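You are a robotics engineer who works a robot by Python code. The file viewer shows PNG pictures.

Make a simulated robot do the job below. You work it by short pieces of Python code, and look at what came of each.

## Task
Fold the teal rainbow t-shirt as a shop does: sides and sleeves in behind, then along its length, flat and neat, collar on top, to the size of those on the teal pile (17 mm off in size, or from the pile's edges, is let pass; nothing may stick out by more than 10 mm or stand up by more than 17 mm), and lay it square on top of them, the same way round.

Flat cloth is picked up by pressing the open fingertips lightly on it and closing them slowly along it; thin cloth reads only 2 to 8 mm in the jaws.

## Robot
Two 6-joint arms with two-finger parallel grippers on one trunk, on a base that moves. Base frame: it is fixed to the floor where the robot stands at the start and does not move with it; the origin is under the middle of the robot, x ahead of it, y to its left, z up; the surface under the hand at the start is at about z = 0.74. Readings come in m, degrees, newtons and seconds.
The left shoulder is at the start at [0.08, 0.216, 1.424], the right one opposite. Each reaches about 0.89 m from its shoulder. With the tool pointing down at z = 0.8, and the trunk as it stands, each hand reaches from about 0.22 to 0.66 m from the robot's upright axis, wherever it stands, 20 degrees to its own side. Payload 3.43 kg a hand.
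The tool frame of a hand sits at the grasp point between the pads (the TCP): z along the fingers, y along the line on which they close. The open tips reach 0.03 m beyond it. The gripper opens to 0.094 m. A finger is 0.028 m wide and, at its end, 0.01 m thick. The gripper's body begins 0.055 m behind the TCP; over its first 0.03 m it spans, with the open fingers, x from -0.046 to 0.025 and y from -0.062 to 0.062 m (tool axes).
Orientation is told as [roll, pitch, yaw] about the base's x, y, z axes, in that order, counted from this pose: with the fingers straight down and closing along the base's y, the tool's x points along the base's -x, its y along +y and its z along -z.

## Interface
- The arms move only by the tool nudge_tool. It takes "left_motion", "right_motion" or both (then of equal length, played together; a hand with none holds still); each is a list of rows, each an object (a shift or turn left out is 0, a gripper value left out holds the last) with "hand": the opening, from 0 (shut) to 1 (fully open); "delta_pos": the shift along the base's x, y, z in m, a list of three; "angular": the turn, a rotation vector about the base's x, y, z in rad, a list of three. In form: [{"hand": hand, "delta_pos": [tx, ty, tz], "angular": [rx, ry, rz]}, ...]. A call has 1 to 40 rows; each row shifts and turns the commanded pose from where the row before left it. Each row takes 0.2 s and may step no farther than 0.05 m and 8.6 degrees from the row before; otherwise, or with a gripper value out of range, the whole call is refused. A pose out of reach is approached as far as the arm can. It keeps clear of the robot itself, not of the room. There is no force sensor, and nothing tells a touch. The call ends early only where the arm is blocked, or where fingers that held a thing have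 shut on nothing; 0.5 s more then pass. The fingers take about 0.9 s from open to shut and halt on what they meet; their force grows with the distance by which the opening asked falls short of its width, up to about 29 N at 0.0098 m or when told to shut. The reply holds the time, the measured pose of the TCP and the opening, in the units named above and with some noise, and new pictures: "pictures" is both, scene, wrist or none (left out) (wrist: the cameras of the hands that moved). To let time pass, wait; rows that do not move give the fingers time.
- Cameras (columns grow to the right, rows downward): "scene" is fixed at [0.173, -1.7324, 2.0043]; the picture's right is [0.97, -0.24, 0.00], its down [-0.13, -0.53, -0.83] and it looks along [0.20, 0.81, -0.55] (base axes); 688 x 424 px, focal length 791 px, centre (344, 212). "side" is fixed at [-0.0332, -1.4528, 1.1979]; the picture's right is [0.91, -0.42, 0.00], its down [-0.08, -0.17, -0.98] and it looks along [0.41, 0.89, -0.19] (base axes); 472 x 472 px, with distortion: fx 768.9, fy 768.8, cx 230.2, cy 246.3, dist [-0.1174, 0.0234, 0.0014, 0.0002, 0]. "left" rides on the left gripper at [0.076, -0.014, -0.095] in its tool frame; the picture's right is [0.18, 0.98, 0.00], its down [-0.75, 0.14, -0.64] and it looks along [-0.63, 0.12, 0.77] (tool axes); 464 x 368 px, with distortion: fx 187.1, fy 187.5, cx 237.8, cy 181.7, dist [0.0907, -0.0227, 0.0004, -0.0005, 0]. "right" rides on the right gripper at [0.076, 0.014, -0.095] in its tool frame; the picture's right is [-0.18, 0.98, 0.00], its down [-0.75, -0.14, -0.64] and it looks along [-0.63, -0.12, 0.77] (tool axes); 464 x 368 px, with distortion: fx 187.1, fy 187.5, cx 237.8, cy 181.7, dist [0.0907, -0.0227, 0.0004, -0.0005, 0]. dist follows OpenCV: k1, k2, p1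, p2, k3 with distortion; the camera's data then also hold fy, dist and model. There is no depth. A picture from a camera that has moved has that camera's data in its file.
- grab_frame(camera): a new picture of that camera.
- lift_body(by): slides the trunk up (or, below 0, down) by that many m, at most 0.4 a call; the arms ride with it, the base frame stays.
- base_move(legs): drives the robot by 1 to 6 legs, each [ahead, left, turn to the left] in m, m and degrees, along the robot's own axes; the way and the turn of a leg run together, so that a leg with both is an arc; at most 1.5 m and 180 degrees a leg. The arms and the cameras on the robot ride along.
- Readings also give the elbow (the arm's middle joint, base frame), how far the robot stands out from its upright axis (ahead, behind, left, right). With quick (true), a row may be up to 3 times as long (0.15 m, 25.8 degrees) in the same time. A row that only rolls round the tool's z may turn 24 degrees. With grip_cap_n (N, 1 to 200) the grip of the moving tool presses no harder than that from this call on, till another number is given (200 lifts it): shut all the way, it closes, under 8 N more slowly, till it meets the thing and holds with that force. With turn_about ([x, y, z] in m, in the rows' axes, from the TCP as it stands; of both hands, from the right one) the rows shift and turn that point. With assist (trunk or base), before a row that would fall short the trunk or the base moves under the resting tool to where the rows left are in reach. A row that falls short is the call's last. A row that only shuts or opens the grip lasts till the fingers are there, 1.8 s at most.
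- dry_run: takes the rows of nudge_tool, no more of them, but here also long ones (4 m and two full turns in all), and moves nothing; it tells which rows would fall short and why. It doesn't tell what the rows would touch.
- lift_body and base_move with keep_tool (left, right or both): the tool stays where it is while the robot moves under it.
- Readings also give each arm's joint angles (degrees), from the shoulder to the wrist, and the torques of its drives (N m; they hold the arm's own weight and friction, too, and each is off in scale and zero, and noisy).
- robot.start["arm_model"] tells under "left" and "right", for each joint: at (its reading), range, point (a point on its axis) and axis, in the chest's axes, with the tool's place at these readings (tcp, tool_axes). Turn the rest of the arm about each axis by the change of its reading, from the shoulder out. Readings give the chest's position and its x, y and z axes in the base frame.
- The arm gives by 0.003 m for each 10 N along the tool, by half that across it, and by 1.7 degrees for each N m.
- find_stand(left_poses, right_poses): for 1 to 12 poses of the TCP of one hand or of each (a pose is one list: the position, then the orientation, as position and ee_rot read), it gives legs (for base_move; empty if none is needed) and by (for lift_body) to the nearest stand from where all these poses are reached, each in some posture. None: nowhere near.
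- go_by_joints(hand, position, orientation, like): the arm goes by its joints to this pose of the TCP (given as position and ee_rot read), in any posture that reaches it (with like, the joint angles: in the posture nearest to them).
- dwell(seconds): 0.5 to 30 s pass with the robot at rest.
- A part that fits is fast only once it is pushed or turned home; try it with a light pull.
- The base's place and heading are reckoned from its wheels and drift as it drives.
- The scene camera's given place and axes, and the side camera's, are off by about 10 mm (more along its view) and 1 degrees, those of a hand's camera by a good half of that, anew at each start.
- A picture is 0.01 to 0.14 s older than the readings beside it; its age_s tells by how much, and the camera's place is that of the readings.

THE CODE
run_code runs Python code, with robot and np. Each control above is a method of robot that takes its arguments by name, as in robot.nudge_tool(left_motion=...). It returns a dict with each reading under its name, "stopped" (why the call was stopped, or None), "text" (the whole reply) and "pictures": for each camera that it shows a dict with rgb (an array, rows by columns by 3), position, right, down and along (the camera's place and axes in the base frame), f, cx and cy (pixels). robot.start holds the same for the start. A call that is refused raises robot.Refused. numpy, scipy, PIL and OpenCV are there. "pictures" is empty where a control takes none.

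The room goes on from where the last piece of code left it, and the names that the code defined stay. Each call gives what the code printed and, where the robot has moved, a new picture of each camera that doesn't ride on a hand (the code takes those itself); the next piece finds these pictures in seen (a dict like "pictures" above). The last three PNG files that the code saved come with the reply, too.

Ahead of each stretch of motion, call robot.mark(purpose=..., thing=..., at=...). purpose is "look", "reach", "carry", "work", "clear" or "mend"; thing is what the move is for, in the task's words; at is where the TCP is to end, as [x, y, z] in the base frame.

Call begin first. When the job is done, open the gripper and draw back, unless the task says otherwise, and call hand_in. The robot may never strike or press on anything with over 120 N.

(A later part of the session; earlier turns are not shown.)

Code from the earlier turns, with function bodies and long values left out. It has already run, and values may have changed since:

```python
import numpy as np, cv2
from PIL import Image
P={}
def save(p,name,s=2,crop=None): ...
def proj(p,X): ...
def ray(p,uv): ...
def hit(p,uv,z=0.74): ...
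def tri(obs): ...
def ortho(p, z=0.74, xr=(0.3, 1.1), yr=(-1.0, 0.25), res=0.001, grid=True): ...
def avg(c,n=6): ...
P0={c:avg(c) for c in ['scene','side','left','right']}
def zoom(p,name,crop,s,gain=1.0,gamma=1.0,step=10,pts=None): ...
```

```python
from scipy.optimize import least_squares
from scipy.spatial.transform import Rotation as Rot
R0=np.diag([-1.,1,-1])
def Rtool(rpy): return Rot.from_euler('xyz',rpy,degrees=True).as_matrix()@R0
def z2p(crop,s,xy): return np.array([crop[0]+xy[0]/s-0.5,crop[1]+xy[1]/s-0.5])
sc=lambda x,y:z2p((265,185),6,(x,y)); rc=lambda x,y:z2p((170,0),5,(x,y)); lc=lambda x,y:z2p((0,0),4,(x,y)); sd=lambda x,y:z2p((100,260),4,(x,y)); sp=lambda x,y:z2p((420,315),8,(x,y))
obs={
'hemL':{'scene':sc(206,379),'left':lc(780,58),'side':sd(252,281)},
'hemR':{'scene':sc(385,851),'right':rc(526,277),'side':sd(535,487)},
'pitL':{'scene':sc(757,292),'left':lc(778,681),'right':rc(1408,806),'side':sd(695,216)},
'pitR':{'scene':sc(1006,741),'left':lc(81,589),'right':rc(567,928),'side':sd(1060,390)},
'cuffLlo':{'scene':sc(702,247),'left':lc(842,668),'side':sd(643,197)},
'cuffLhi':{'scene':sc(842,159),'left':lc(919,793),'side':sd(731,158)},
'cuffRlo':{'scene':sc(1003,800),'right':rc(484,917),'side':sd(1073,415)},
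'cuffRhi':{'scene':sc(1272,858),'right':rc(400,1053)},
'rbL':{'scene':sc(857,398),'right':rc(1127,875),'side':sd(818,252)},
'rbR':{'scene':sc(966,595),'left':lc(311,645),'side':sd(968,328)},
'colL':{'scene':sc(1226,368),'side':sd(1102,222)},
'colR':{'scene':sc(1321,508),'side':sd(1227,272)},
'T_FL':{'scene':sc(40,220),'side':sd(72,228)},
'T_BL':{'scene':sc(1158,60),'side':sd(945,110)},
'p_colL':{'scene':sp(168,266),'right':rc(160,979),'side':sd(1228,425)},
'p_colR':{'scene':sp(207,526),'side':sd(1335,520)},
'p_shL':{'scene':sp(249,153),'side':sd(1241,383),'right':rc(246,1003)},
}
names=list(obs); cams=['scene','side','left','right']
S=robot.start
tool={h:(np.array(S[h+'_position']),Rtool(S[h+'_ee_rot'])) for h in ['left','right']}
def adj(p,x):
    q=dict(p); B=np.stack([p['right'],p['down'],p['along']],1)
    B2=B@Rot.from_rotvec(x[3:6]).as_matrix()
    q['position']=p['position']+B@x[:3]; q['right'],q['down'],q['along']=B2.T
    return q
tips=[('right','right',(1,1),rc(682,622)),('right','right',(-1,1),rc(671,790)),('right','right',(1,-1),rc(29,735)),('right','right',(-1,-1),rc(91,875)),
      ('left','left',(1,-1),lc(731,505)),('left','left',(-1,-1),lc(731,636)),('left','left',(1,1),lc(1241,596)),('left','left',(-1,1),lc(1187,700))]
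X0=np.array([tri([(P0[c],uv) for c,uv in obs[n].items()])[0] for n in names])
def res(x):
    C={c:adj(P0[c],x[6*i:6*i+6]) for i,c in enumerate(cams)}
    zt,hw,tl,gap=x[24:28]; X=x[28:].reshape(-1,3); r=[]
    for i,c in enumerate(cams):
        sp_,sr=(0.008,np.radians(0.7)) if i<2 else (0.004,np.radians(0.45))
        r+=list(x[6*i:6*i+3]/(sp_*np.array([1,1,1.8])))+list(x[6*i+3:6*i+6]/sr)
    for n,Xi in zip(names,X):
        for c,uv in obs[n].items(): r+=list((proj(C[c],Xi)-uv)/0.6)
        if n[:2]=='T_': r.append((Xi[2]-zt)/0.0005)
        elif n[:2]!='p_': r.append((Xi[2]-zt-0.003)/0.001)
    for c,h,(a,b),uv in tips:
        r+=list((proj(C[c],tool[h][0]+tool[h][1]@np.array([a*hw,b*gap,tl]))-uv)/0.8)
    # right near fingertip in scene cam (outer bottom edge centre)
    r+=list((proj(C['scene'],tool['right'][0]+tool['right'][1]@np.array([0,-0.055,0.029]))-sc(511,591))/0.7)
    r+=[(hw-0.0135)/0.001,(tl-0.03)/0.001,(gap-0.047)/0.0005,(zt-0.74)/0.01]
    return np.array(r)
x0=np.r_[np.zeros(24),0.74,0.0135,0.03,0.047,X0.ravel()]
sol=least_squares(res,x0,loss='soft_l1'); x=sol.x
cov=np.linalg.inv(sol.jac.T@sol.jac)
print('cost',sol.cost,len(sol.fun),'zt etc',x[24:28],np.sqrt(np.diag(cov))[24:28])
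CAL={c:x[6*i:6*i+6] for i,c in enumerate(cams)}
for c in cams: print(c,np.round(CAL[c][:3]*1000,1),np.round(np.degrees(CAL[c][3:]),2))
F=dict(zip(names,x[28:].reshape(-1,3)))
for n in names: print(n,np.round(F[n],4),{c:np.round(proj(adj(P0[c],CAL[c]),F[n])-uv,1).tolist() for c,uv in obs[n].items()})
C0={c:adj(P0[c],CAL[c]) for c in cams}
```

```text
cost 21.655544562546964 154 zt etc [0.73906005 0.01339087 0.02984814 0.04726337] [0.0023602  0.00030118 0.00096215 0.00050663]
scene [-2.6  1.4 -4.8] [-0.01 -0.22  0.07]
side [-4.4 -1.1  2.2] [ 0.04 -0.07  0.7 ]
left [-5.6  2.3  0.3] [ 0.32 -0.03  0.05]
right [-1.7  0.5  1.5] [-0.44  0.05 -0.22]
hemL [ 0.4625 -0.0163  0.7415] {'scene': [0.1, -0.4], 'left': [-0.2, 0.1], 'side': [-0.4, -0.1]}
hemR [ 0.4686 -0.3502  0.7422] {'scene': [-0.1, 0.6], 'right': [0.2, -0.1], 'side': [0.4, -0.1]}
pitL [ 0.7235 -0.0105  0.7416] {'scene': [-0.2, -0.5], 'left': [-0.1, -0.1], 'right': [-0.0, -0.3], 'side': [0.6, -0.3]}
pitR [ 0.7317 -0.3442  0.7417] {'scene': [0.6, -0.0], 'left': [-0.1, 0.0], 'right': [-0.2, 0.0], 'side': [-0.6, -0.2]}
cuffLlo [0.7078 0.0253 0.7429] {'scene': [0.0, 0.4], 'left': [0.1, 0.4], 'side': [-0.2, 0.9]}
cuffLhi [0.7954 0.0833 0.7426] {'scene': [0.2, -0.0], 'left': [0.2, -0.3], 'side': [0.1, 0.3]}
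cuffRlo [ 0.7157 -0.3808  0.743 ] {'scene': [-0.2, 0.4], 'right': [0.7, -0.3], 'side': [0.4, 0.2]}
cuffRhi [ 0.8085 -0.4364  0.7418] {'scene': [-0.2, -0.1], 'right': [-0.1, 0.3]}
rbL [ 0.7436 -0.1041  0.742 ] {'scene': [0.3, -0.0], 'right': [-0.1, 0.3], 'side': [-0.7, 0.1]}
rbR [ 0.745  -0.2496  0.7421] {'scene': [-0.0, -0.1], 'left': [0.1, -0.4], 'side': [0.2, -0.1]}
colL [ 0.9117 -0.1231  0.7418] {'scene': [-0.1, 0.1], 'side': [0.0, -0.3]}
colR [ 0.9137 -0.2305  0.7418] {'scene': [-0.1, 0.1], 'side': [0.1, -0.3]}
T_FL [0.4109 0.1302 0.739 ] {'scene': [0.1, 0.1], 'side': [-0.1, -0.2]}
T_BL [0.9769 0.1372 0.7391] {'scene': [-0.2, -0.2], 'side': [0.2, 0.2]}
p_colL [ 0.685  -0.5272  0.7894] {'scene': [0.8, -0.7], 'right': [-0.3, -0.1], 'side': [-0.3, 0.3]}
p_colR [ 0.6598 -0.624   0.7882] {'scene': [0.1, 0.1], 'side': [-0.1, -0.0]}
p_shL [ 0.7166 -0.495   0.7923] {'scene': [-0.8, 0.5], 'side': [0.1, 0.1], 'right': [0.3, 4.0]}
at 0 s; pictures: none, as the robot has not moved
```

```python
ZT=0.739
Image.fromarray(ortho(C0['scene'],z=0.792,xr=(0.6,1.0),yr=(-0.8,-0.4),res=0.0004)).save('a.png')
Image.fromarray(ortho(C0['scene'],z=0.742,xr=(0.38,1.0),yr=(-0.8,0.16),res=0.0007)).save('b.png')
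s=C0['scene']
for n,uv in dict(shL=sp(249,153),farL=sp(925,153),farR=sp(1048,590),shR=sp(325,620),colL=sp(168,266),colR=sp(207,526),rbL=sp(768,190),rbR=sp(855,545)).items():
    print(n,np.round(hit(s,uv,0.792),4))
print('bottom',[np.round(hit(s,uv,0.741),4) for uv in (sp(255,735),sp(1000,745),sp(172,630))])
# base
for z in (0.15,0.2,0.25,0.3):
    print(z,[np.round(hit(s,uv,z)[:2],3).tolist() for uv in [(221.5,359),(206,426),(108,415),(236,400),(180,331),(44,415)]])
# window lower edge/ corner
for xx in (0.96,0.98,1.0):
    for uv in [(544,260),(554,258),(367,40),(557,125)]:
        d=ray(s,uv); print(xx,uv,np.round(s['position']+d*(xx-s['position'][0])/d[0],3))
print(hit(s,(617,415),ZT), hit(C0['right'],(4,76.5),ZT))
print('legs',hit(s,(296,410),0),hit(s,(254,241),0))
```

```text
shL [ 0.7192 -0.4933  0.792 ]
farL [ 0.904  -0.5395  0.792 ]
farR [ 0.8624 -0.7014  0.792 ]
shR [ 0.6764 -0.6659  0.792 ]
colL [ 0.6816 -0.5313  0.792 ]
colR [ 0.6582 -0.627   0.792 ]
rbL [ 0.8548 -0.5429  0.792 ]
rbR [ 0.8206 -0.6745  0.792 ]
bottom [array([ 0.6651, -0.655 ,  0.741 ]), array([ 0.8543, -0.7057,  0.741 ]), array([ 0.6565, -0.6144,  0.741 ])]
0.15 [[0.229, 0.231], [0.15, -0.045], [-0.137, 0.072], [0.252, 0.038], [0.104, 0.404], [-0.328, 0.119]]
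0.2 [[0.227, 0.178], [0.151, -0.09], [-0.129, 0.023], [0.25, -0.01], [0.106, 0.346], [-0.315, 0.069]]
0.25 [[0.225, 0.125], [0.151, -0.136], [-0.121, -0.026], [0.247, -0.058], [0.108, 0.289], [-0.301, 0.019]]
0.3 [[0.224, 0.072], [0.152, -0.181], [-0.113, -0.074], [0.245, -0.105], [0.11, 0.231], [-0.288, -0.031]]
0.96 (544, 260) [ 0.96  -0.432  0.911]
0.96 (554, 258) [ 0.96  -0.472  0.945]
0.96 (367, 40) [0.96  1.114 0.86 ]
0.96 (557, 125) [ 0.96  -0.393  1.238]
0.98 (544, 260) [ 0.98  -0.399  0.883]
0.98 (554, 258) [ 0.98  -0.44   0.918]
0.98 (367, 40) [0.98  1.186 0.831]
0.98 (557, 125) [ 0.98  -0.359  1.219]
1.0 (544, 260) [ 1.    -0.366  0.855]
1.0 (554, 258) [ 1.    -0.408  0.892]
1.0 (367, 40) [1.    1.258 0.802]
1.0 (557, 125) [ 1.    -0.325  1.199]
[ 0.99318114 -0.7593938   0.739     ] [ 0.42949816 -0.76502925  0.739     ]
legs [0.44725196 0.08866347 0.        ] [0.45364387 1.08627177 0.        ]
at 0 s; pictures: a.png, b.png
```

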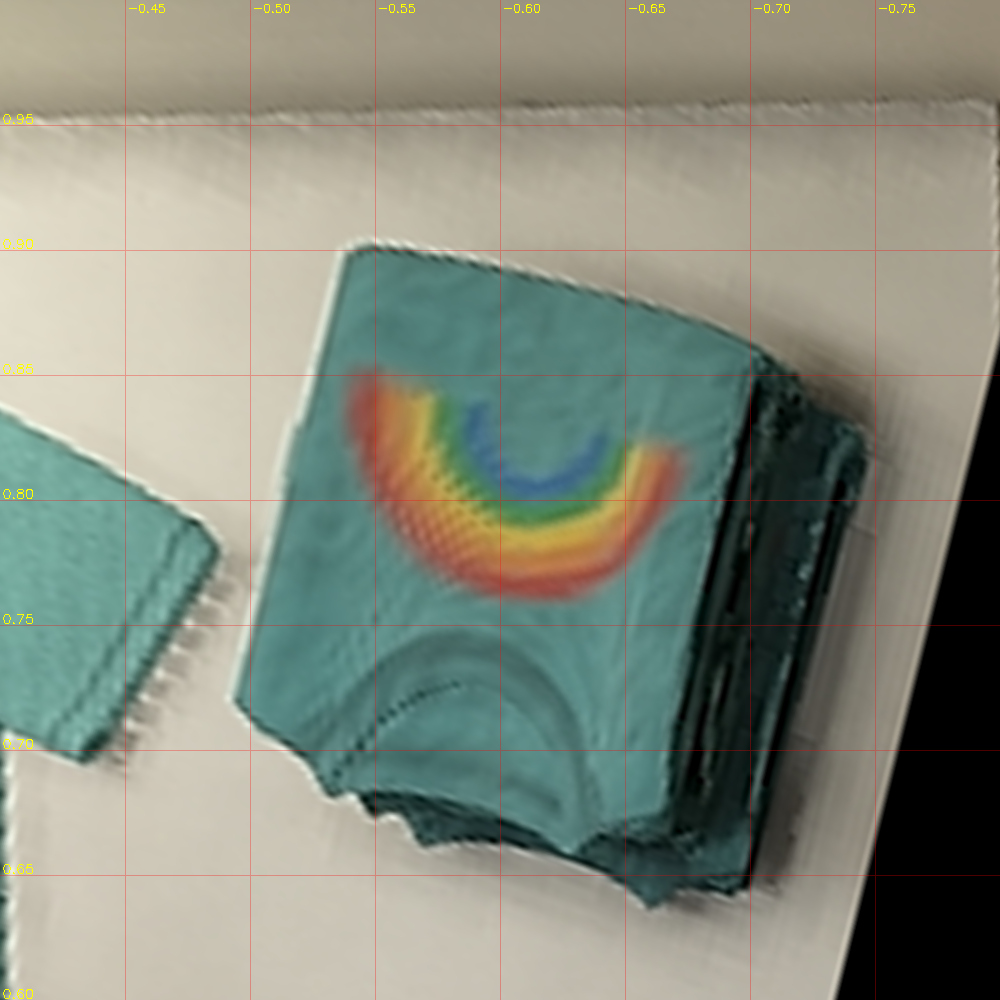

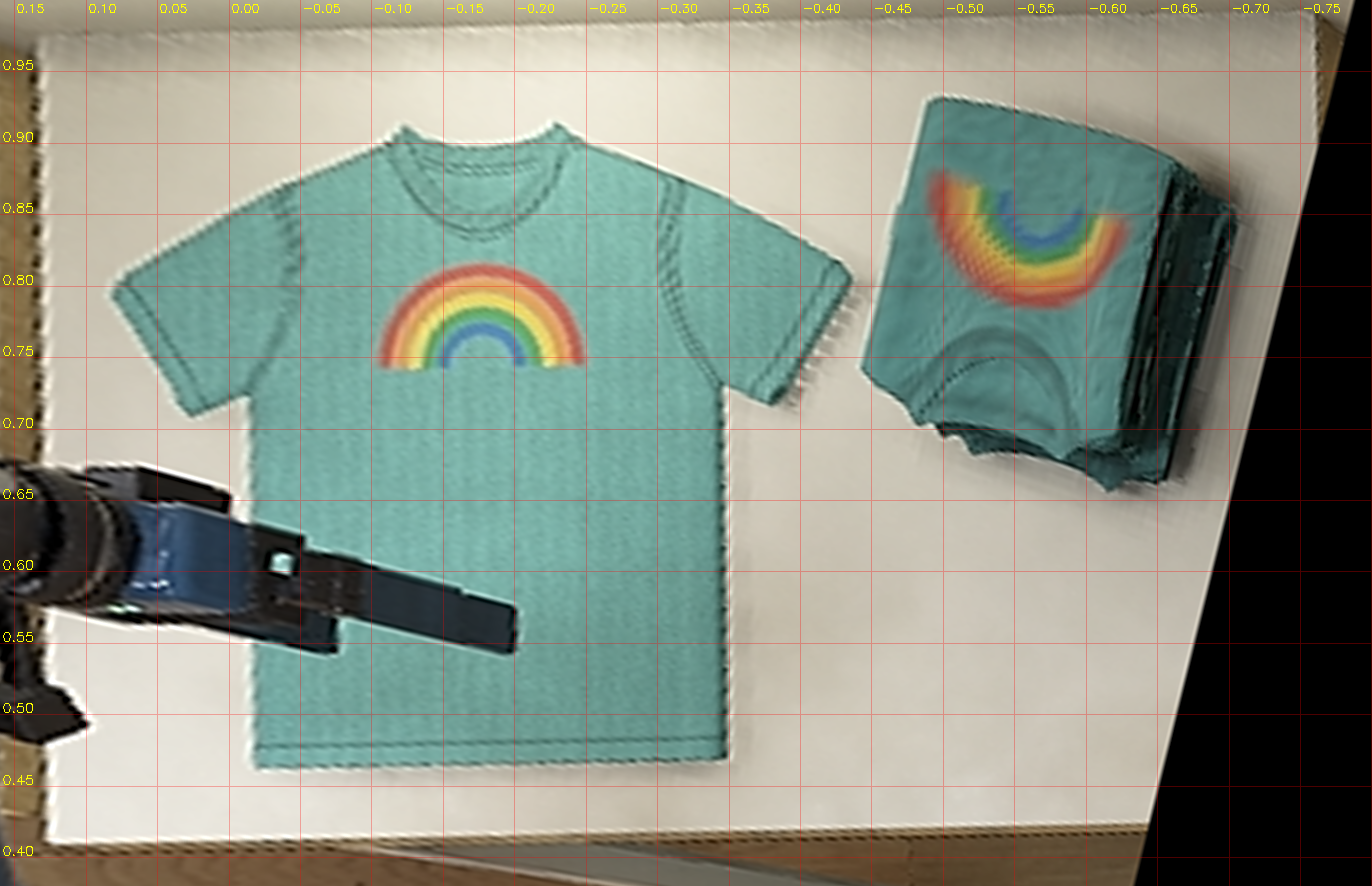

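```python
AM=robot.start['arm_model']; JI=[0,1,3,4,5,6]
def rodr(a,t):
    K=np.array([[0,-a[2],a[1]],[a[2],0,-a[0]],[-a[1],a[0],0]]); return np.eye(3)+np.sin(t)*K+(1-np.cos(t))*K@K
MD={h:dict(at=np.array(AM[h]['at'])[JI],rg=np.array(AM[h]['range'])[JI],pt=np.array(AM[h]['point'])[JI],ax=np.array([np.array(a)/np.linalg.norm(a) for a in np.array(AM[h]['axis'])[JI]]),tcp=np.array(AM[h]['tcp']),R=np.array(AM[h]['tool_axes']).T) for h in AM}
def fk(h,q):
    m=MD[h];R=np.eye(3);t=np.zeros(3);pts=[];axs=[]
    for i in range(6):
        pts.append(R@m['pt'][i]+t);axs.append(R@m['ax'][i])
        Ri=rodr(m['ax'][i],np.radians(q[i]-m['at'][i])); t=t+R@(m['pt'][i]-Ri@m['pt'][i]); R=R@Ri
    return R@m['tcp']+t,R@m['R'],np.array(pts),np.array(axs)
def ik(h,p,R,q0,it=40):
    q=np.array(q0,float);rg=MD[h]['rg']
    for k in range(it):
        pp,RR,pts,axs=fk(h,q)
        e=np.r_[p-pp,0.2*Rot.from_matrix(R@RR.T).as_rotvec()]
        if np.linalg.norm(e)<2e-4: break
        J=np.r_[np.cross(axs,pp-pts).T,0.2*axs.T]
        dq=np.degrees(J.T@np.linalg.solve(J@J.T+1e-4*np.eye(6),e)); dq*=min(1,25/np.abs(dq).max())
        q=np.clip(q+dq,rg[:,0],rg[:,1])
    return q,np.linalg.norm(e)
def Rz(d): return Rot.from_euler('z',d,degrees=True).as_matrix()
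def Rx(d): return Rot.from_euler('x',d,degrees=True).as_matrix()
def Ry(d): return Rot.from_euler('y',d,degrees=True).as_matrix()
def segd(a,b,c,d):
    s=np.linspace(0,1,9)[:,None];A=a+(b-a)*s;B=c+(d-c)*s
    return np.linalg.norm(A[:,None]-B[None],axis=-1).min()
def caps(h,q):
    p,R,pts,_=fk(h,q);x,y,z=R.T
    return [(pts[1],pts[2],0.06),(pts[2],pts[4],0.048),(pts[4],p-0.08*z,0.045),(p-0.08*z-0.035*y-0.01*x,p-0.08*z+0.035*y-0.01*x,0.04),(p-0.06*z,p+0.02*z,0.025),(p-0.12*z,p-0.10*z+0.08*x,0.025)]
def clear(ql,qr):
    A=caps('left',ql);B=caps('right',qr)
    return min(segd(a,b,c,d)-r-s for a,b,r in A for c,d,s in B)
def camself(h,q):
    c=caps(h,q); return segd(c[5][0]*0.3+c[5][1]*0.7,c[5][1],c[1][0],c[1][1])-0.025-0.048
def evalstand(st,poses,verbose=False,q0=None):
    bx,by,hd,cz=st;Rb=Rz(hd);o=np.array([bx,by,cz])
    q=q0 or {h:MD[h]['at'].copy() for h in MD};q=dict(q);worst=1e9;out=[]
    for nm,pl,Rl,pr,Rr in poses:
        q['left'],el=ik('left',Rb.T@(pl-o),Rb.T@Rl,q['left']);q['right'],er=ik('right',Rb.T@(pr-o),Rb.T@Rr,q['right'])
        cl=clear(q['left'],q['right'])
        mg=min(min((q[h]-MD[h]['rg'][:,0]-np.array([0,0,10,0,0,0])).min(),(MD[h]['rg'][:,1]-q[h]).min()) for h in q)
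        sc_=min(cl*300,mg)-(1000*(el+er) if el+er>1e-3 else 0)
        worst=min(worst,sc_)
        if verbose: print(nm,np.round(q['left']),np.round(q['right']),'err',round(el,3),round(er,3),'clr',round(cl,3),'mg',round(mg))
    return worst
A=np.array
def posesF1(yend,tilt=40,py=20):
    Ps=[]
    Ps.append(('pinch',A([0.48,-0.091,0.768]),R0,A([0.872,-0.085,0.768]),R0))
    Ps.append(('mid',A([0.45,-0.06,0.95]),Ry(-py/2)@R0,A([0.842,-0.055,0.95]),Ry(-py/2)@R0))
    Ps.append(('top',A([0.425,yend+0.33,1.11]),Rx(15)@Ry(-py)@R0,A([0.817,yend+0.335,1.11]),Rx(15)@Ry(-py)@R0))
    Ps.append(('lay1',A([0.425,yend+0.16,0.94]),Rx(tilt*0.7)@Ry(-py/2)@R0,A([0.817,yend+0.165,0.94]),Rx(tilt*0.7)@Ry(-py/2)@R0))
    Ps.append(('lay',A([0.425,yend,0.775]),Rx(tilt)@R0,A([0.817,yend+0.005,0.775]),Rx(tilt)@R0))
    Ps.append(('g2',A([0.43,yend+0.25,0.768]),R0,A([0.735,yend+0.34,0.768]),R0))
    Ps.append(('m2',A([0.43,yend+0.18,0.84]),Rx(tilt/2)@R0,A([0.735,yend+0.18,0.92]),Rx(tilt/2)@R0))
    Ps.append(('e2',A([0.43,yend+0.10,0.78]),Rx(tilt)@R0,A([0.735,yend+0.01,0.78]),Rx(tilt)@R0))
    return Ps
import itertools,time
t=time.time();Rs=[]
for bx,by,hd,cz in itertools.product((0.16,0.22),(-0.3,-0.38,-0.46),(25,35,45,55),(1.25,1.33,1.40)):
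    Rs.append((evalstand((bx,by,hd,cz),posesF1(-0.33)),bx,by,hd,cz))
Rs.sort(reverse=True);print(time.time()-t);print(*Rs[:10],sep='\n')
evalstand(Rs[0][1:],posesF1(-0.33),True)
```

```text
5.600036382675171
(np.float64(-53.9728706792981), 0.22, -0.3, 55, 1.4)
(np.float64(-55.21549321828339), 0.22, -0.3, 45, 1.4)
(np.float64(-125.67918450995947), 0.16, -0.3, 55, 1.33)
(np.float64(-135.29502609214322), 0.22, -0.46, 25, 1.4)
(np.float64(-137.05230372527862), 0.22, -0.38, 55, 1.33)
(np.float64(-141.3184073870515), 0.22, -0.38, 35, 1.33)
(np.float64(-145.0367641411523), 0.22, -0.38, 45, 1.33)
(np.float64(-147.77913129250396), 0.16, -0.3, 45, 1.33)
(np.float64(-147.9316651751894), 0.22, -0.3, 35, 1.33)
(np.float64(-164.1501036156366), 0.22, -0.3, 45, 1.33)
pinch [-52.   7.  77.   0. -84.  -3.] [ 23.  31.  40.  -0. -71.  32.] err 0.0 0.0 clr 0.143 mg 28
mid [ -46.   -1.  119.    2. -108.   -8.] [  15.   21.   90.   -7. -103.   38.] err 0.0 0.0 clr 0.105 mg 7
top [ -42.    6.  143.  -11. -115.  -24.] [   9.   26.  111.   -5. -112.   46.] err 0.054 0.0 clr 0.139 mg 0
lay1 [ -82.   -1.  113.  -32. -112.   13.] [ 39.   1. 110.  23. -92.  24.] err 0.0 0.0 clr 0.012 mg 3
lay [-101.   31.   32.  -26.  -94.   52.] [ 70.   8.  67.  38. -88. -20.] err 0.0 0.0 clr 0.059 mg 6
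g2 [-50.  -1.  86.   0. -85.  -5.] [  3.  22.  56.  -0. -78.  52.] err 0.0 0.0 clr 0.106 mg 30
m2 [ -73.    0.   96.  -19. -101.   15.] [  30.   -4.  114.   18. -101.   30.] err 0.0 0.0 clr 0.027 mg 14
e2 [-91.  15.  60. -32. -99.  38.] [ 73.  -5.  84.  38. -92. -21.] err 0.0 0.0 clr -0.011 mg 16
at 0 s; pictures: none, as the robot has not moved
```

```python
def posesF1(yend,tilt=40,rt=40,py=20,pr=0):
    Ps=[]
    Ps.append(('pinch',A([0.48,-0.091,0.768]),R0,A([0.872,-0.085,0.768]),R0))
    Ps.append(('mid',A([0.46,-0.08,0.95]),Rx(rt/2)@Ry(-py/2)@R0,A([0.852,-0.075,0.95]),Rx(rt/2)@Ry(-pr/2)@R0))
    Ps.append(('top',A([0.425,yend+0.31,1.10]),Rx(rt)@Ry(-py)@R0,A([0.817,yend+0.315,1.10]),Rx(rt)@Ry(-pr)@R0))
    Ps.append(('lay1',A([0.425,yend+0.15,0.93]),Rx((tilt+rt)/2)@Ry(-py/2)@R0,A([0.817,yend+0.155,0.93]),Rx((tilt+rt)/2)@Ry(-pr/2)@R0))
    Ps.append(('lay',A([0.425,yend-0.02,0.775]),Rx(tilt)@R0,A([0.817,yend-0.015,0.775]),Rx(tilt)@R0))
    Ps.append(('g2',A([0.43,yend+0.25,0.768]),R0,A([0.735,yend+0.34,0.768]),R0))
    Ps.append(('m2',A([0.43,yend+0.18,0.84]),Rx(tilt/2)@R0,A([0.735,yend+0.18,0.92]),Rx(tilt/2)@R0))
    Ps.append(('e2',A([0.43,yend+0.10,0.78]),Rx(tilt)@R0,A([0.735,yend+0.01,0.78]),Rx(tilt)@R0))
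    return Ps
from scipy.optimize import differential_evolution
def ob(v): return -evalstand(v[:4],posesF1(v[4],40,v[5],v[6]))
t=time.time()
r=differential_evolution(ob,[(0.12,0.24),(-0.45,-0.2),(15,65),(1.25,1.48),(-0.38,-0.27),(20,50),(0,20)],popsize=6,maxiter=18,seed=1,polish=False)
print(time.time()-t,r.x,r.fun)
evalstand(r.x[:4],posesF1(r.x[4],40,r.x[5],r.x[6]),True)
```

```text
43.436076402664185 [ 0.23763493 -0.36590353 64.03503163  1.4055507  -0.27842953 41.00598423
  9.51815519] -6.879294539769589
pinch [-49.  11.  70.   0. -81. -15.] [ 27.  31.  39.  -0. -70.  37.] err 0.0 0.0 clr 0.165 mg 27
mid [ -56.    4.  110.  -20. -105.  -15.] [ 32.  17.  92.  17. -98.  36.] err 0.0 0.0 clr 0.106 mg 10
top [ -47.    7.  129.  -36. -107.  -41.] [ 24.  24. 104.  31. -97.  52.] err 0.0 0.0 clr 0.164 mg 8
lay1 [ -75.   -3.  107.  -42. -103.   -2.] [ 43.   3. 101.  37. -88.  25.] err 0.0 0.0 clr 0.044 mg 12
lay [-98.  14.  58. -33. -96.  37.] [ 70.   3.  73.  40. -83. -14.] err 0.0 0.0 clr 0.044 mg 9
g2 [-38.   7.  76.   0. -83. -26.] [  5.  39.  25.  -0. -64.  59.] err 0.0 0.0 clr 0.154 mg 13
m2 [-59.  -1.  95. -20. -93.  -6.] [ 25.  -0. 109.  15. -96.  43.] err 0.0 0.0 clr 0.099 mg 19
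e2 [-81.   5.  71. -38. -90.  22.] [ 67. -11.  88.  40. -82. -10.] err 0.0 0.0 clr 0.023 mg 25
at 0 s; pictures: none, as the robot has not moved
```

```python
for st,ye in [((0.235,-0.34,60,1.424),-0.28),((0.235,-0.35,60,1.38),-0.28)]:
    print(st,ye,evalstand(st,posesF1(ye,40,40,12),True))
zoom(P0['scene'],'a.png',(0,0,300,424),3,gamma=0.7,step=50)
r=robot.dry_run(right_motion=[{'delta_pos':[0.0,0,-0.05]}]); print(r['text'])
```

```text
pinch [-50.   9.  69.   0. -79. -10.] [ 24.  35.  29.  -0. -64.  36.] err 0.0 0.0 clr 0.18 mg 17
mid [ -58.    1.  110.  -20. -103.   -9.] [ 29.  17.  90.  17. -96.  34.] err 0.0 0.0 clr 0.102 mg 12
top [ -48.    1.  132.  -36. -106.  -36.] [ 22.  23. 103.  30. -97.  50.] err 0.0 0.0 clr 0.162 mg 9
lay1 [ -77.   -4.  105.  -41. -104.    6.] [ 41.   3.  98.  38. -86.  21.] err 0.0 0.0 clr 0.04 mg 11
lay [-99.  19.  47. -30. -93.  44.] [ 68.   5.  67.  40. -81. -18.] err 0.0 0.0 clr 0.067 mg 8
g2 [-39.   4.  76.   0. -80. -21.] [  2.  43.  12.  -0. -55.  58.] err 0.0 0.002 clr 0.157 mg 0
m2 [-61.  -2.  94. -20. -92.   1.] [  28.  124.    2.   78.  -62. -172.] err 0.0 1.088 clr 0.311 mg -10
e2 [-84.   7.  65. -36. -91.  29.] [  49.  124.    2.   54.  -85. -172.] err 0.0 1.132 clr 0.3 mg -10
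(0.235, -0.34, 60, 1.424) -0.28 -1142.071157730307
pinch [-48.   8.  79.   0. -87. -12.] [ 24.  29.  47.  -0. -77.  37.] err 0.0 0.0 clr 0.146 mg 28
mid [ -56.    3.  116.  -21. -110.  -14.] [  28.   19.   94.   17. -102.   37.] err 0.0 0.0 clr 0.107 mg 5
top [ -46.    7.  135.  -37. -112.  -42.] [  21.   27.  104.   30. -102.   54.] err 0.0 0.0 clr 0.168 mg 3
lay1 [ -76.   -3.  113.  -43. -109.   -1.] [ 40.   5. 104.  37. -92.  27.] err 0.0 0.0 clr 0.046 mg 6
lay [ -98.   14.   64.  -31. -102.   38.] [ 66.   2.  79.  40. -87. -11.] err 0.0 0.0 clr 0.02 mg 9
g2 [-37.   3.  85.   0. -88. -23.] [  1.  34.  40.  -0. -73.  59.] err 0.0 0.0 clr 0.137 mg 27
m2 [-60.  -2. 102. -20. -99.  -4.] [  21.    1.  113.   16. -101.   43.] err 0.0 0.0 clr 0.094 mg 14
e2 [-82.   4.  78. -37. -97.  23.] [ 63. -11.  93.  40. -86.  -7.] err 0.0 0.0 clr 0.002 mg 18
(0.235, -0.35, 60, 1.38) -0.28 0.7013275434902224
every row is in reach
at 0 s; pictures: scene, side, a.png
```

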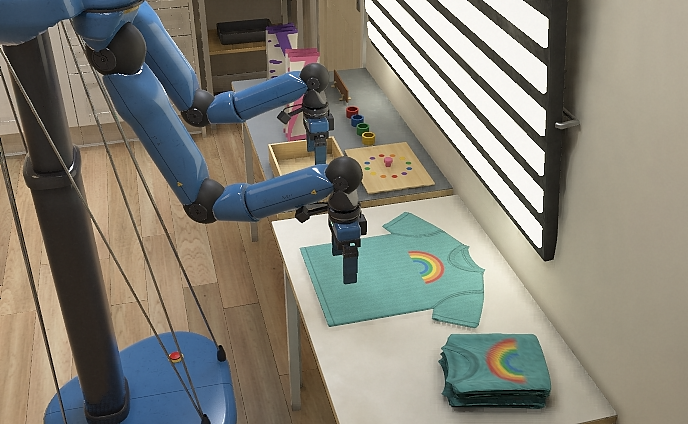

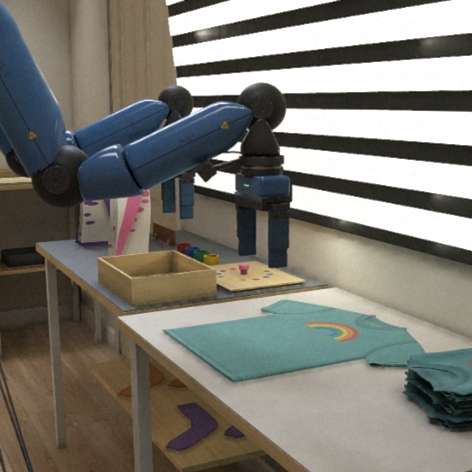

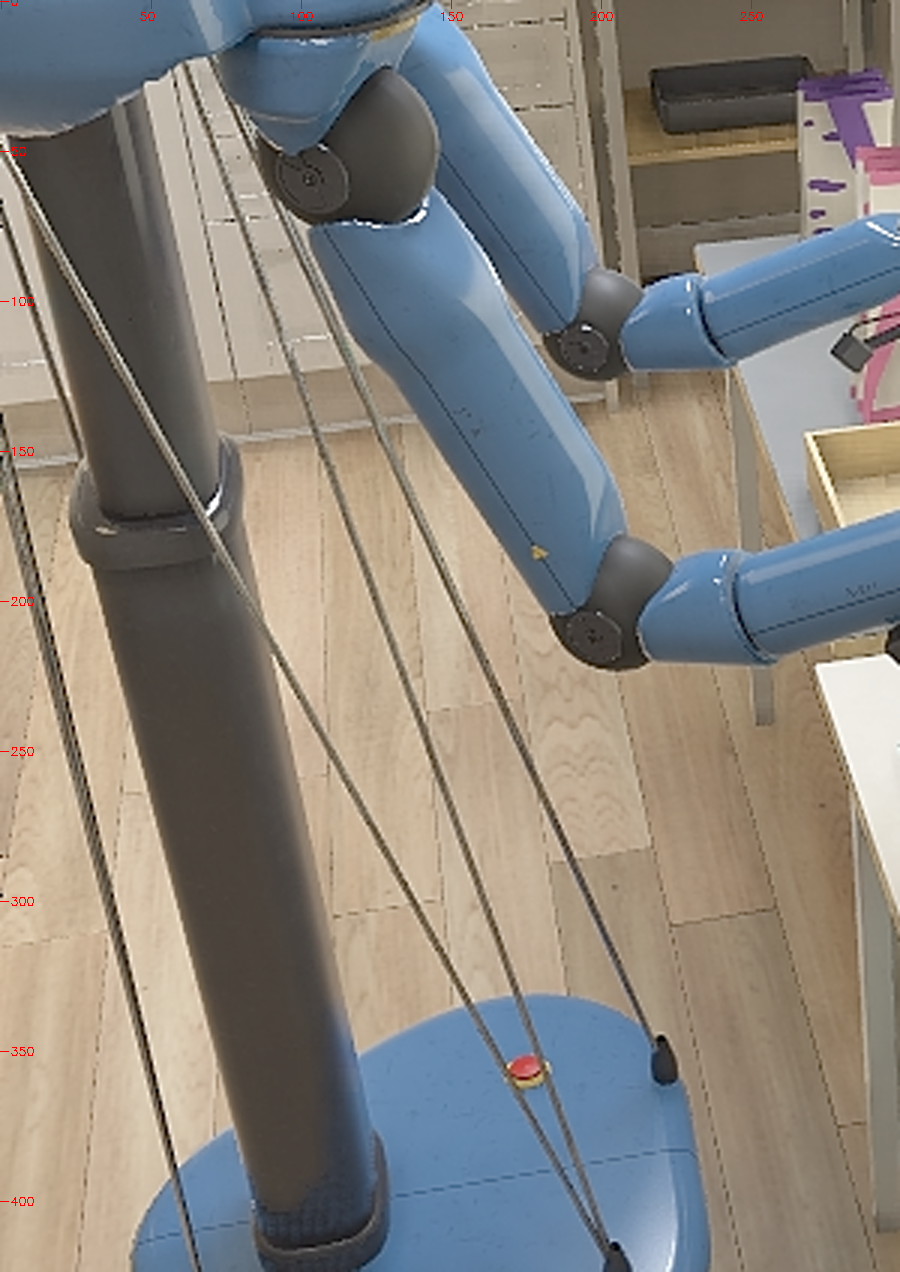

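```python
RODS=[(A([0.151,-0.136,0.25]),A([-0.12,-0.19,1.43])),(A([0.151,-0.136,0.25]),A([-0.023,0,1.41])),(A([0.225,0.125,0.25]),A([-0.008,0.1,1.38]))]
RP=np.concatenate([a+(b-a)*np.linspace(0.4,0.85,14)[:,None] for a,b in RODS])
SS=np.linspace(0,1,8)[:,None]
def cloud(h,q):
    cs=caps(h,q); return np.concatenate([a+(b-a)*SS for a,b,r in cs]),np.repeat([r for a,b,r in cs],8)
def evalstand(st,poses,verbose=False,q0=None):
    bx,by,hd,cz=st;Rb=Rz(hd);o=np.array([bx,by,cz])
    q=dict(q0 or {h:MD[h]['at'].copy() for h in MD});worst=1e9
    rp=RP-A([0,0,cz])
    for nm,pl,Rl,pr,Rr in poses:
        ql,el=ik('left',Rb.T@(pl-o),Rb.T@Rl,q['left'],20);qr,er=ik('right',Rb.T@(pr-o),Rb.T@Rr,q['right'],20)
        if el<1e-3:q['left']=ql
        if er<1e-3:q['right']=qr
        (a,ra),(b,rb)=cloud('left',ql),cloud('right',qr)
        cl=(np.linalg.norm(a[:,None]-b[None],axis=-1)-ra[:,None]-rb[None]).min()
        rd=min((np.linalg.norm(a[:,None]-rp[None],axis=-1)-ra[:,None]).min(),(np.linalg.norm(b[:,None]-rp[None],axis=-1)-rb[:,None]).min())
        mg=min(min((qq-MD[h]['rg'][:,0]-np.array([0,0,12,0,0,0])).min(),(MD[h]['rg'][:,1]-qq).min()) for h,qq in (('left',ql),('right',qr)))
        sc_=min(cl*300,mg,rd*400)-(300*(el+er) if el+er>1e-3 else 0)
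        worst=min(worst,sc_)
        if verbose: print(nm,np.round(ql),np.round(qr),'err',round(el,3),round(er,3),'clr',round(cl,3),'rod',round(rd,3),'mg',round(mg))
    return worst
def opt(f,bounds,it=15,seed=1):
    t=time.time();r=differential_evolution(lambda v:-f(v),bounds,popsize=7,maxiter=it,seed=seed,polish=False)
    print(round(time.time()-t),np.round(r.x,3),round(-r.fun,1));return r.x
for nm,sl in [('pinch+lift',slice(0,3)),('lay',slice(2,5)),('fold2',slice(5,8))]:
    print(nm)
    v=opt(lambda v:evalstand(v[:4],posesF1(-0.28,25,v[4],v[5])[sl]),[(0.05,0.22),(-0.6,-0.1),(0,65),(1.2,1.5),(0,45),(0,20)])
    evalstand(v[:4],posesF1(-0.28,25,v[4],v[5])[sl],True)
```

```text
pinch+lift
9 [ 0.211 -0.465 64.262  1.341 44.971 18.193] 10.0
pinch [-38.  20.  69.   0. -89. -26.] [ 21.  44.  29.  -0. -73.  43.] err 0.0 0.012 clr 0.187 rod 0.063 mg 15
mid [ -44.   13.  110.  -18. -105.  -30.] [ 25.  32.  80.  17. -97.  44.] err 0.0 0.0 clr 0.159 rod 0.034 mg 10
top [-32.  17. 126. -24. -99. -53.] [ 19.  39.  88.  30. -91.  56.] err 0.0 0.0 clr 0.225 rod 0.066 mg 16
lay
8 [ 0.122 -0.536 63.328  1.445 31.563 17.07 ] 13.0
top [-27.  28.  92. -13. -86. -44.] [ 17.  61.  31.  22. -68.  43.] err 0.0 0.013 clr 0.222 rod 0.118 mg 17
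lay1 [-45.  15.  82. -24. -80. -20.] [ 27.  42.  38.  25. -65.  28.] err 0.0 0.0 clr 0.157 rod 0.063 mg 24
lay [-66.  26.  37. -27. -67.  14.] [ 42.  31.  31.  27. -55.   8.] err 0.0 0.012 clr 0.144 rod 0.051 mg 17
fold2
7 [ 0.216 -0.338 30.21   1.337 44.548  5.553] 4.5
g2 [-12. -14. 110.   0. -96. -18.] [-28.  43.  35.   0. -75.  58.] err 0.0 0.048 clr 0.126 rod 0.057 mg 19
m2 [ -38.  -15.  123.  -13. -109.    3.] [ -15.   23.   92.    9. -106.   48.] err 0.0 0.0 clr 0.119 rod 0.045 mg 6
e2 [ -62.   -9.  105.  -22. -108.   27.] [ 10.   1.  94.  23. -86.  21.] err 0.0 0.0 clr 0.094 rod 0.011 mg 7
at 0 s; pictures: none, as the robot has not moved
```

```python
R73=np.array([a+(b-a)*(0.73-a[2])/(b[2]-a[2]) for a,b in RODS]+[[-0.12,-0.07,0.73],[-0.06,0,0.73]])
def standok(st):
    bx,by,hd,cz=st
    xm=((Rz(hd)@R73.T)[0]+bx).max()
    leg=min(np.hypot(bx-0.447,by-0.09),np.hypot(bx-0.46,by+0.72))
    return min(0.385-xm,leg-0.36)
def evalstand(st,poses,verbose=False,q0=None):
    bx,by,hd,cz=st[:4];Rb=Rz(hd)
    q=dict(q0 or {h:MD[h]['at'].copy() for h in MD});worst=1e9
    so=standok(st[:4])
    for ps in poses:
        nm,pl,Rl,pr,Rr=ps[:5]; czz=cz+(ps[5] if len(ps)>5 else 0)
        o=np.array([bx,by,czz]);rp=RP-A([0,0,czz])
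        ql,el=ik('left',Rb.T@(pl-o),Rb.T@Rl,q['left'],25);qr,er=ik('right',Rb.T@(pr-o),Rb.T@Rr,q['right'],25)
        if el<1e-3:q['left']=ql
        if er<1e-3:q['right']=qr
        (a,ra),(b,rb)=cloud('left',ql),cloud('right',qr)
        cl=(np.linalg.norm(a[:,None]-b[None],axis=-1)-ra[:,None]-rb[None]).min()
        rd=min((np.linalg.norm(a[:,None]-rp[None],axis=-1)-ra[:,None]).min(),(np.linalg.norm(b[:,None]-rp[None],axis=-1)-rb[:,None]).min())
        mg=min(min((qq-MD[h]['rg'][:,0]-np.array([0,0,16,0,0,0])).min(),(MD[h]['rg'][:,1]-qq).min()) for h,qq in (('left',ql),('right',qr)))
        sc_=min(cl*300,mg,rd*400)
        if el+er>1e-3: sc_=min(sc_,-16)-300*(el+er)
        worst=min(worst,sc_)
        if verbose: print(nm,np.round(ql),np.round(qr),'err',round(el,3),round(er,3),'clr',round(cl,3),'rod',round(rd,3),'mg',round(mg))
    return worst+min(0,so)*1000
def posesF1(yend,tl,tr,rt,py,pr,pr2):
    Ps=[]
    Ps.append(('pinch',A([0.48,-0.091,0.768]),R0,A([0.872,-0.085,0.768]),R0))
    Ps.append(('mid',A([0.46,-0.08,0.95]),Rx(rt/2)@Ry(-py/2)@R0,A([0.852,-0.075,0.95]),Rx(rt/2)@Ry(-pr/2)@R0))
    Ps.append(('top',A([0.425,yend+0.31,1.10]),Rx(rt)@Ry(-py)@R0,A([0.817,yend+0.315,1.10]),Rx(rt)@Ry(-pr)@R0))
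    Ps.append(('lay1',A([0.425,yend+0.15,0.93]),Rx((tl+rt)/2)@Ry(-py/2)@R0,A([0.817,yend+0.155,0.93]),Rx((tr+rt)/2)@Ry(-(pr+pr2)/2)@R0))
    Ps.append(('lay',A([0.425,yend-0.0,0.775]),Rx(tl)@R0,A([0.817,yend+0.005,0.775]),Rx(tr)@Ry(-pr2)@R0))
    Ps.append(('g2',A([0.43,yend+0.24,0.768]),R0,A([0.735,yend+0.33,0.768]),R0))
    Ps.append(('m2',A([0.43,yend+0.18,0.84]),Rx(tl/2)@R0,A([0.735,yend+0.18,0.92]),Rx(tr/2)@R0))
    Ps.append(('e2',A([0.43,yend+0.11,0.78]),Rx(tl)@R0,A([0.735,yend+0.02,0.78]),Rx(tr)@R0))
    return Ps
for nm,sl in [('pinch+lay',slice(0,5)),('fold2',slice(5,8)),('all',slice(0,8))]:
    print(nm)
    f=lambda v,vb=False:evalstand(v[:4],posesF1(v[4],25,40,*v[5:])[sl],vb)
    v=opt(f,[(0.12,0.28),(-0.5,-0.15),(0,65),(1.2,1.5),(-0.3,-0.22),(0,45),(0,20),(0,20),(0,15)],it=22)
    f(v,True)
```

```text
pinch+lay
30 [ 0.187 -0.188 47.934  1.421 -0.225 32.623 17.575  8.202  0.738] -1.7
pinch [-63.  12.  67.   0. -78.  15.] [ 26.  35.  29.  -0. -64.  22.] err 0.0 0.0 clr 0.134 rod 0.014 mg 11
mid [ -72.    5.  106.  -19. -109.   16.] [ 30.  18.  90.  14. -98.  22.] err 0.0 0.0 clr 0.024 rod 0.0 mg 6
top [ -55.    0.  136.  -37. -115.  -21.] [  15.   25.  102.   22. -100.   45.] err 0.0 0.0 clr 0.125 rod 0.027 mg 0
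lay1 [ -79.    2.  103.  -31. -110.   19.] [ 36.   8.  93.  34. -88.  16.] err 0.0 0.0 clr 0.011 rod -0.004 mg 5
lay [-91.  26.  42. -18. -86.  48.] [ 59.  17.  51.  40. -79. -22.] err 0.0 0.0 clr 0.06 rod -0.003 mg 16
fold2
14 [ 0.14  -0.254 60.976  1.431 -0.278  2.651  5.069 14.874  2.439] 6.1
g2 [-56.  18.  55.   0. -74.  -5.] [ 18.  36.  26.  -0. -61.  43.] err 0.0 0.0 clr 0.121 rod 0.049 mg 8
m2 [-69.  15.  73. -12. -89.   8.] [ 43.   5.  98.  19. -97.  22.] err 0.0 0.0 clr 0.021 rod 0.015 mg 18
e2 [-83.  27.  41. -24. -78.  29.] [ 76.   9.  61.  39. -84. -24.] err 0.0 0.0 clr 0.024 rod 0.015 mg 23
all
40 [ 0.193 -0.222 59.329  1.454 -0.223 31.426 18.042  9.176  5.376] -2.8
pinch [-66.  19.  50.   0. -69.   6.] [ 38.  38.  15.  -0. -53.  21.] err 0.0 0.0 clr 0.183 rod 0.038 mg -3
mid [-73.   6.  99. -17. -99.   9.] [ 42.  13.  90.  13. -94.  20.] err 0.0 0.0 clr 0.024 rod 0.004 mg 16
top [ -54.    1.  128.  -29. -104.  -24.] [ 25.  20. 104.  20. -97.  44.] err 0.0 0.0 clr 0.13 rod 0.031 mg 11
lay1 [-79.   2.  98. -30. -99.  13.] [ 48.   4.  93.  33. -82.  13.] err 0.0 0.0 clr 0.011 rod 0.001 mg 16
lay [-95.  29.  31. -21. -76.  43.] [ 72.  14.  48.  43. -72. -28.] err 0.0 0.0 clr 0.082 rod -0.007 mg 12
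g2 [-50.   9.  64.   0. -73.  -9.] [ 10.  38.  15.  -0. -53.  50.] err 0.0 0.0 clr 0.156 rod 0.036 mg -3
m2 [-66.   5.  81. -12. -88.   7.] [ 34.  -1. 102.  18. -92.  27.] err 0.0 0.0 clr 0.063 rod 0.013 mg 23
e2 [-82.  15.  54. -23. -80.  29.] [ 72.   1.  66.  39. -81. -24.] err 0.0 0.0 clr 0.042 rod -0.006 mg 25
at 0 s; pictures: none, as the robot has not moved
```

```python
S=robot.start
pl=A(S['left_position']);pr=A(S['right_position'])
for tgt in [(0.25,-0.15,0.80),(0.15,-0.12,0.80),(0.08,-0.10,0.80),(0.12,0.11,0.80),(0.1,-0.22,0.80),(0.0,0.0,0.8)]:
    rows=[{'delta_pos':(A([0.35,0.0,0.8])-pl).tolist()},{'delta_pos':(A(tgt)-A([0.35,0,0.8])).tolist()}]
    r=robot.dry_run(left_motion=rows,right_motion=[{'delta_pos':[0,-0.1,0]},{'delta_pos':[0,0,0]}]); print(tgt,r['text'])
```

```text
(0.25, -0.15, 0.8) left hand would fall short: row 2 (row 2: the arm would meet the robot's body; short by 0.062 m and 0.0 degrees; no clear posture reaches the last pose from here; it does with the base -0.1 m ahead and 0.0 to the left; it does with the tool turned by [-30.0, 0.0, 0.0] degrees about the base axes; with assist the robot looks for a place from which the rows are in reach)
(0.15, -0.12, 0.8) left hand would fall short: row 2 (row 2: the arm would meet the robot's body; short by 0.108 m and 0.0 degrees; no clear posture reaches the last pose from here; it does with the base -0.2 m ahead and 0.0 to the left; with assist the robot looks for a place from which the rows are in reach)
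(0.08, -0.1, 0.8) left hand would fall short: row 2 (row 2: the arm would meet the robot's body; short by 0.15 m and 0.0 degrees; no clear posture reaches the last pose from here; it does with the base -0.141 m ahead and -0.141 to the left; with assist the robot looks for a place from which the rows are in reach)
(0.12, 0.11, 0.8) left hand would fall short: row 2 (row 2: the arm would meet the robot's body; short by 0.088 m and 0.0 degrees; no clear posture reaches the last pose from here; it does with the base -0.1 m ahead and 0.0 to the left; it does with the tool turned by [-21.0, 21.0, 0.0] degrees about the base axes; with assist the robot looks for a place from which the rows are in reach)
(0.1, -0.22, 0.8) left hand would fall short: row 2 (row 2: the arm would meet the robot's body; short by 0.205 m and 0.0 degrees; no clear posture reaches the last pose from here; it does with the base -0.212 m ahead and -0.212 to the left; with assist the robot looks for a place from which the rows are in reach)
(0.0, 0.0, 0.8) left hand would fall short: row 2 (row 2: the arm would meet the robot's body; short by 0.2 m and 0.0 degrees; no clear posture reaches the last pose from here; it does with the base -0.2 m ahead and 0.0 to the left; with assist the robot looks for a place from which the rows are in reach)
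at 0 s; pictures: scene, side
```

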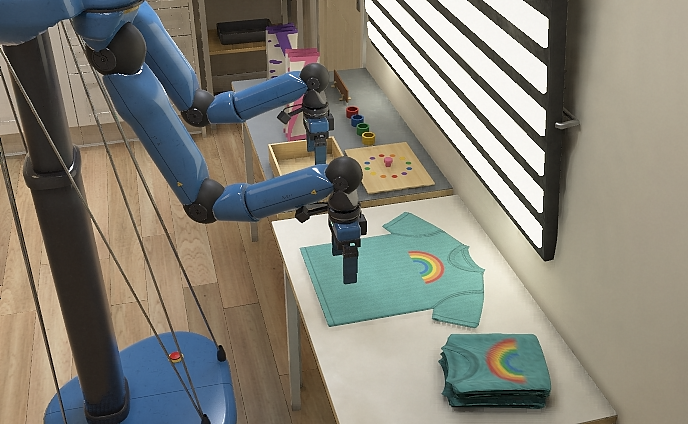

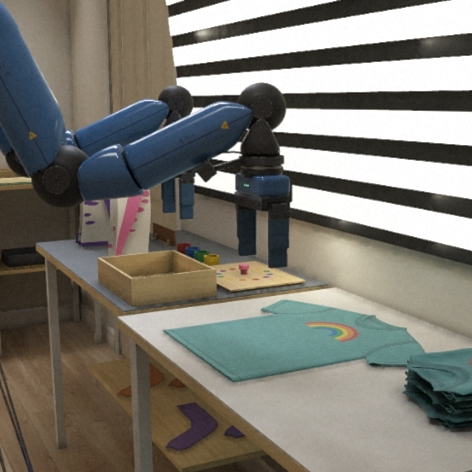

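```python
import re
def probe(h,start,tgt):
    p0=pl if h=='left' else pr
    rows=[{'delta_pos':(A(start)-p0).tolist()},{'delta_pos':(A(tgt)-A(start)).tolist()}]
    oth=[{'delta_pos':[-0.1,-0.2 if h=='left' else 0.5,0]},{'delta_pos':[0,0,0]}]
    r=robot.dry_run(**({'left_motion':rows,'right_motion':oth} if h=='left' else {'right_motion':rows,'left_motion':oth}))
    m=re.search(r'row 2: ([^;]*); short by ([\d.]+) m',r['text'])
    if not m: return None,r['text'][:150]
    d=A(tgt)-A(start);e=A(tgt)-d/np.linalg.norm(d)*float(m.group(2))
    return e,m.group(1)
LIM=[]
for h,sg in (('left',1),('right',-1)):
    for z in (0.77,0.92):
        for xx in (0.16,0.22,0.28,0.34,0.42):
            e,why=probe(h,(xx,sg*(0.2 if xx>0.3 or z<0.8 else 0.45),z),(xx,-sg*0.3,z))
            if e is None: print(h,z,xx,why);continue
            q,er=ik(h,e-A([0,0,1.424]),R0,MD[h]['at']); a,ra=cloud(h,q)
            D=np.linalg.norm(a[:,None]-(RP-A([0,0,1.424]))[None],axis=-1)-ra[:,None]
            i,j=np.unravel_index(D.argmin(),D.shape)
            print(h,np.round(e,3),why,np.round(q),'rod',round(D.min(),3),'link',i//8,i%8,'rodid',j//14, 'elbow',np.round(fk(h,q)[2][2]+A([0,0,1.424]),3))
```

```text
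left [0.16  0.144 0.77 ] the arm would meet the robot's body [-42. -36. 108.  -0. -72.  42.] rod 0.011 link 5 6 rodid 2 elbow [-0.056  0.338  1.109]
left [ 0.22  -0.046  0.77 ] the arm would meet the robot's body [-62.  -8.  89.   0. -81.  62.] rod 0.018 link 1 2 rodid 2 elbow [0.074 0.226 1.06 ]
left [ 0.28  -0.091  0.77 ] the arm would meet the robot's body [-57.   4.  77.   0. -80.  57.] rod 0.02 link 0 7 rodid 2 elbow [0.112 0.166 1.065]
left [ 0.34  -0.183  0.77 ] the arm would meet the robot's body [-57.  25.  46.   0. -71.  57.] rod 0.059 link 0 4 rodid 2 elbow [0.182 0.059 1.112]
left [ 0.42  -0.175  0.77 ] the arm is stretched [-49.  43.  12.   0. -55.  49.] rod 0.113 link 0 3 rodid 2 elbow [0.26  0.008 1.185]
left 0.92 0.16 left hand would fall short: row 1, 2 (row 1: joint 5 at its end (1 is at the shoulder); short by 0.515 m and 0.0 degrees; no clear posture reaches the
left 0.92 0.22 left hand would fall short: row 1, 2 (row 1: joint 5 at its end (1 is at the shoulder); short by 0.468 m and 0.0 degrees; no clear posture reaches the
left 0.92 0.28 left hand would fall short: row 1, 2 (row 1: joint 5 at its end (1 is at the shoulder); short by 0.421 m and 0.0 degrees; no clear posture reaches the
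left [ 0.34  -0.183  0.92 ] the arm would meet the robot's body [ -57.   20.   82.    0. -102.   57.] rod 0.049 link 0 5 rodid 2 elbow [0.166 0.084 1.096]
left [ 0.42  -0.275  0.92 ] the arm would meet the robot's body [-55.  46.  38.   0. -83.  55.] rod 0.11 link 0 3 rodid 2 elbow [ 0.243 -0.019  1.198]
right [ 0.16  -0.145  0.77 ] the arm would meet the robot's body [-41. -36. 108.  -0. -72.  41.] rod 0.048 link 5 7 rodid 0 elbow [-0.058 -0.337  1.109]
right [0.22  0.045 0.77 ] the arm would meet the robot's body [-62.  -8.  89.   0. -81.  62.] rod 0.054 link 5 7 rodid 2 elbow [ 0.074 -0.226  1.06 ]
right [0.28  0.091 0.77 ] the arm would meet the robot's body [-57.   4.  77.   0. -80.  57.] rod 0.078 link 5 7 rodid 2 elbow [ 0.112 -0.166  1.065]
right [0.34  0.184 0.77 ] the arm would meet the robot's body [-57.  25.  46.   0. -71.  57.] rod 0.099 link 0 6 rodid 1 elbow [ 0.182 -0.058  1.112]
right [0.42  0.174 0.77 ] the arm is stretched [-49.  43.  12.   0. -55.  49.] rod 0.142 link 0 4 rodid 1 elbow [ 0.261 -0.008  1.185]
right 0.92 0.16 left hand would fall short: row 1 (row 1: joint 5 at its end (1 is at the shoulder); short by 0.475 m and 0.0 degrees; another posture of the arm reac
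right [ 0.22  -0.447  0.92 ] the arm would meet the robot's body [  59.  -13.  121.   -0. -108.  -59.] rod 0.031 link 0 7 rodid 0 elbow [ 0.058 -0.179  1.062]
right [ 0.28  -0.375  0.92 ] the arm would meet the robot's body [  39.  -15.  123.   -0. -108.  -39.] rod 0.009 link 0 7 rodid 0 elbow [ 0.034 -0.179  1.065]
right [0.34  0.184 0.92 ] the arm would meet the robot's body [ -57.   20.   82.    0. -102.   57.] rod 0.087 link 0 7 rodid 1 elbow [ 0.166 -0.083  1.096]
right [0.42  0.275 0.92 ] the arm would meet the robot's body [-55.  46.  38.   0. -83.  55.] rod 0.13 link 0 4 rodid 1 elbow [0.242 0.019 1.198]
at 0 s; pictures: scene, side
```

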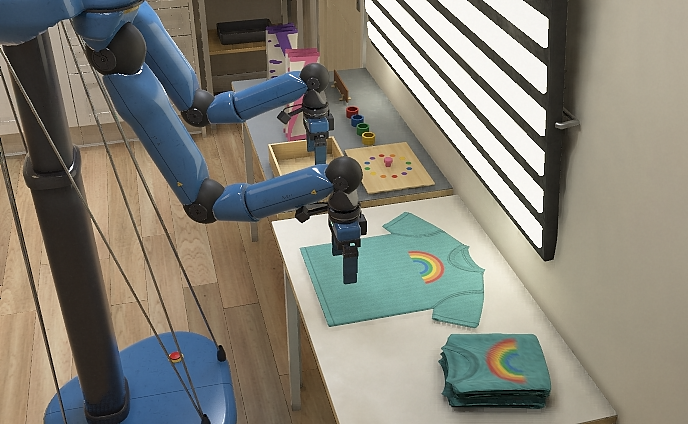

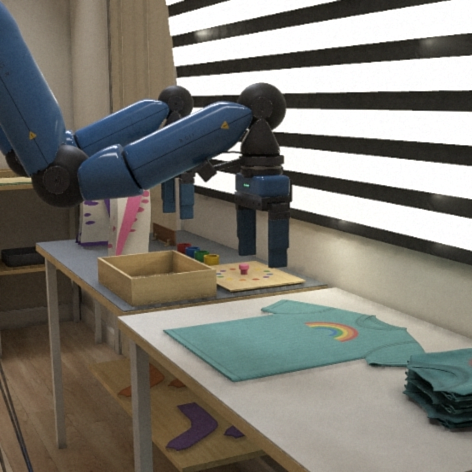

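```python
RP0=np.concatenate([a+(b-a)*np.linspace(0.4,0.85,14)[:,None] for a,b in RODS])
RP=np.r_[RP0,RP0*A([1,-1,1])]
R73=np.r_[R73,R73*A([1,-1,1])]
for h in MD: MD[h]['rg'][0,0]=-59
def tipp(p,R): return A(p)-0.03*R[:,2]   # TCP from fingertip point
def PS(nm,tl,Rl,tr,Rr,dz=0): return (nm,tipp(tl,Rl),Rl,tipp(tr,Rr),Rr,dz)
def posesA(yend,tl,rtl,rtr,py,dz):
    return [PS('pinch',[0.48,-0.091,0.738],R0,[0.872,-0.085,0.738],R0),
     PS('mid',[0.46,-0.06,0.92],Rx(rtl/2)@Ry(-py/2)@R0,[0.852,-0.055,0.92],Rx(rtr/2)@R0,dz),
     PS('top',[0.425,yend+0.35,1.08],Rx(rtl)@Ry(-py)@R0,[0.817,yend+0.355,1.08],Rx(rtr)@R0,dz),
     PS('lay1',[0.425,yend+0.17,0.91],Rx((tl+rtl)/2)@Ry(-py/2)@R0,[0.817,yend+0.175,0.91],Rx((30+rtr)/2)@R0,dz),
     PS('lay',[0.425,yend+0.018,0.747],Rx(tl)@R0,[0.817,yend+0.023,0.747],Rx(30)@R0,dz)]
f=lambda v,vb=False:evalstand(v[:4],posesA(v[4],10,*v[5:]),vb)
v=opt(f,[(0.17,0.26),(-0.5,-0.3),(25,65),(1.2,1.45),(-0.28,-0.235),(10,55),(20,60),(0,20),(0,0.15)],it=35)
f(v,True);print(standok(v[:4]))
def posesB(yend,tl):
    return [PS('g2',[0.43,yend+0.245,0.738],R0,[0.735,yend+0.335,0.738],R0),
     PS('m2',[0.43,yend+0.18,0.81],Rx(tl/2)@R0,[0.735,yend+0.18,0.90],Rx(20)@R0),
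     PS('e2',[0.43,yend+0.125,0.755],Rx(tl)@R0,[0.735,yend+0.03,0.755],Rx(40)@R0)]
f2=lambda v,vb=False:evalstand(v[:4],posesB(-0.25,20),vb)
v2=opt(f2,[(0.1,0.26),(-0.5,-0.15),(15,65),(1.2,1.48)],it=25);f2(v2,True)
```

```text
34 [ 0.199 -0.471 56.985  1.24  -0.237 49.443 49.744  6.095  0.112] 6.2
pinch [ -32.   18.   90.    0. -109.  -25.] [ 13.  56.  24.  -0. -80.  44.] err 0.0 0.0 clr 0.177 rod 0.051 mg 6
mid [ -39.   12.  108.  -23. -107.  -29.] [ 16.  37.  68.  19. -89.  43.] err 0.0 0.0 clr 0.156 rod 0.044 mg 8
top [-24.  20. 117. -35. -97. -54.] [  7.  49.  63.  31. -73.  51.] err 0.0 0.0 clr 0.221 rod 0.082 mg 18
lay1 [ -41.    5.  114.  -28. -104.  -28.] [ 19.  25.  81.  31. -80.  40.] err 0.0 0.0 clr 0.17 rod 0.026 mg 11
lay [-53.   1.  93. -10. -94.  -5.] [ 31.  14.  72.  28. -74.  21.] err 0.0 0.0 clr 0.129 rod 0.019 mg 6
0.0005405509168177058
9 [ 0.22  -0.416 62.653  1.294] 2.6
g2 [ -29.   13.   88.    0. -101.  -33.] [  1.  52.  21.  -0. -73.  62.] err 0.0 0.0 clr 0.147 rod 0.051 mg 3
m2 [ -42.    8.  107.  -10. -111.  -24.] [  17.   16.  111.   15. -112.   53.] err 0.0 0.0 clr 0.15 rod 0.017 mg 3
e2 [ -56.    2.  102.  -20. -101.  -11.] [ 48. -10. 107.  39. -87.  16.] err 0.0 0.0 clr 0.135 rod 0.008 mg 3
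at 0 s; pictures: none, as the robot has not moved
```

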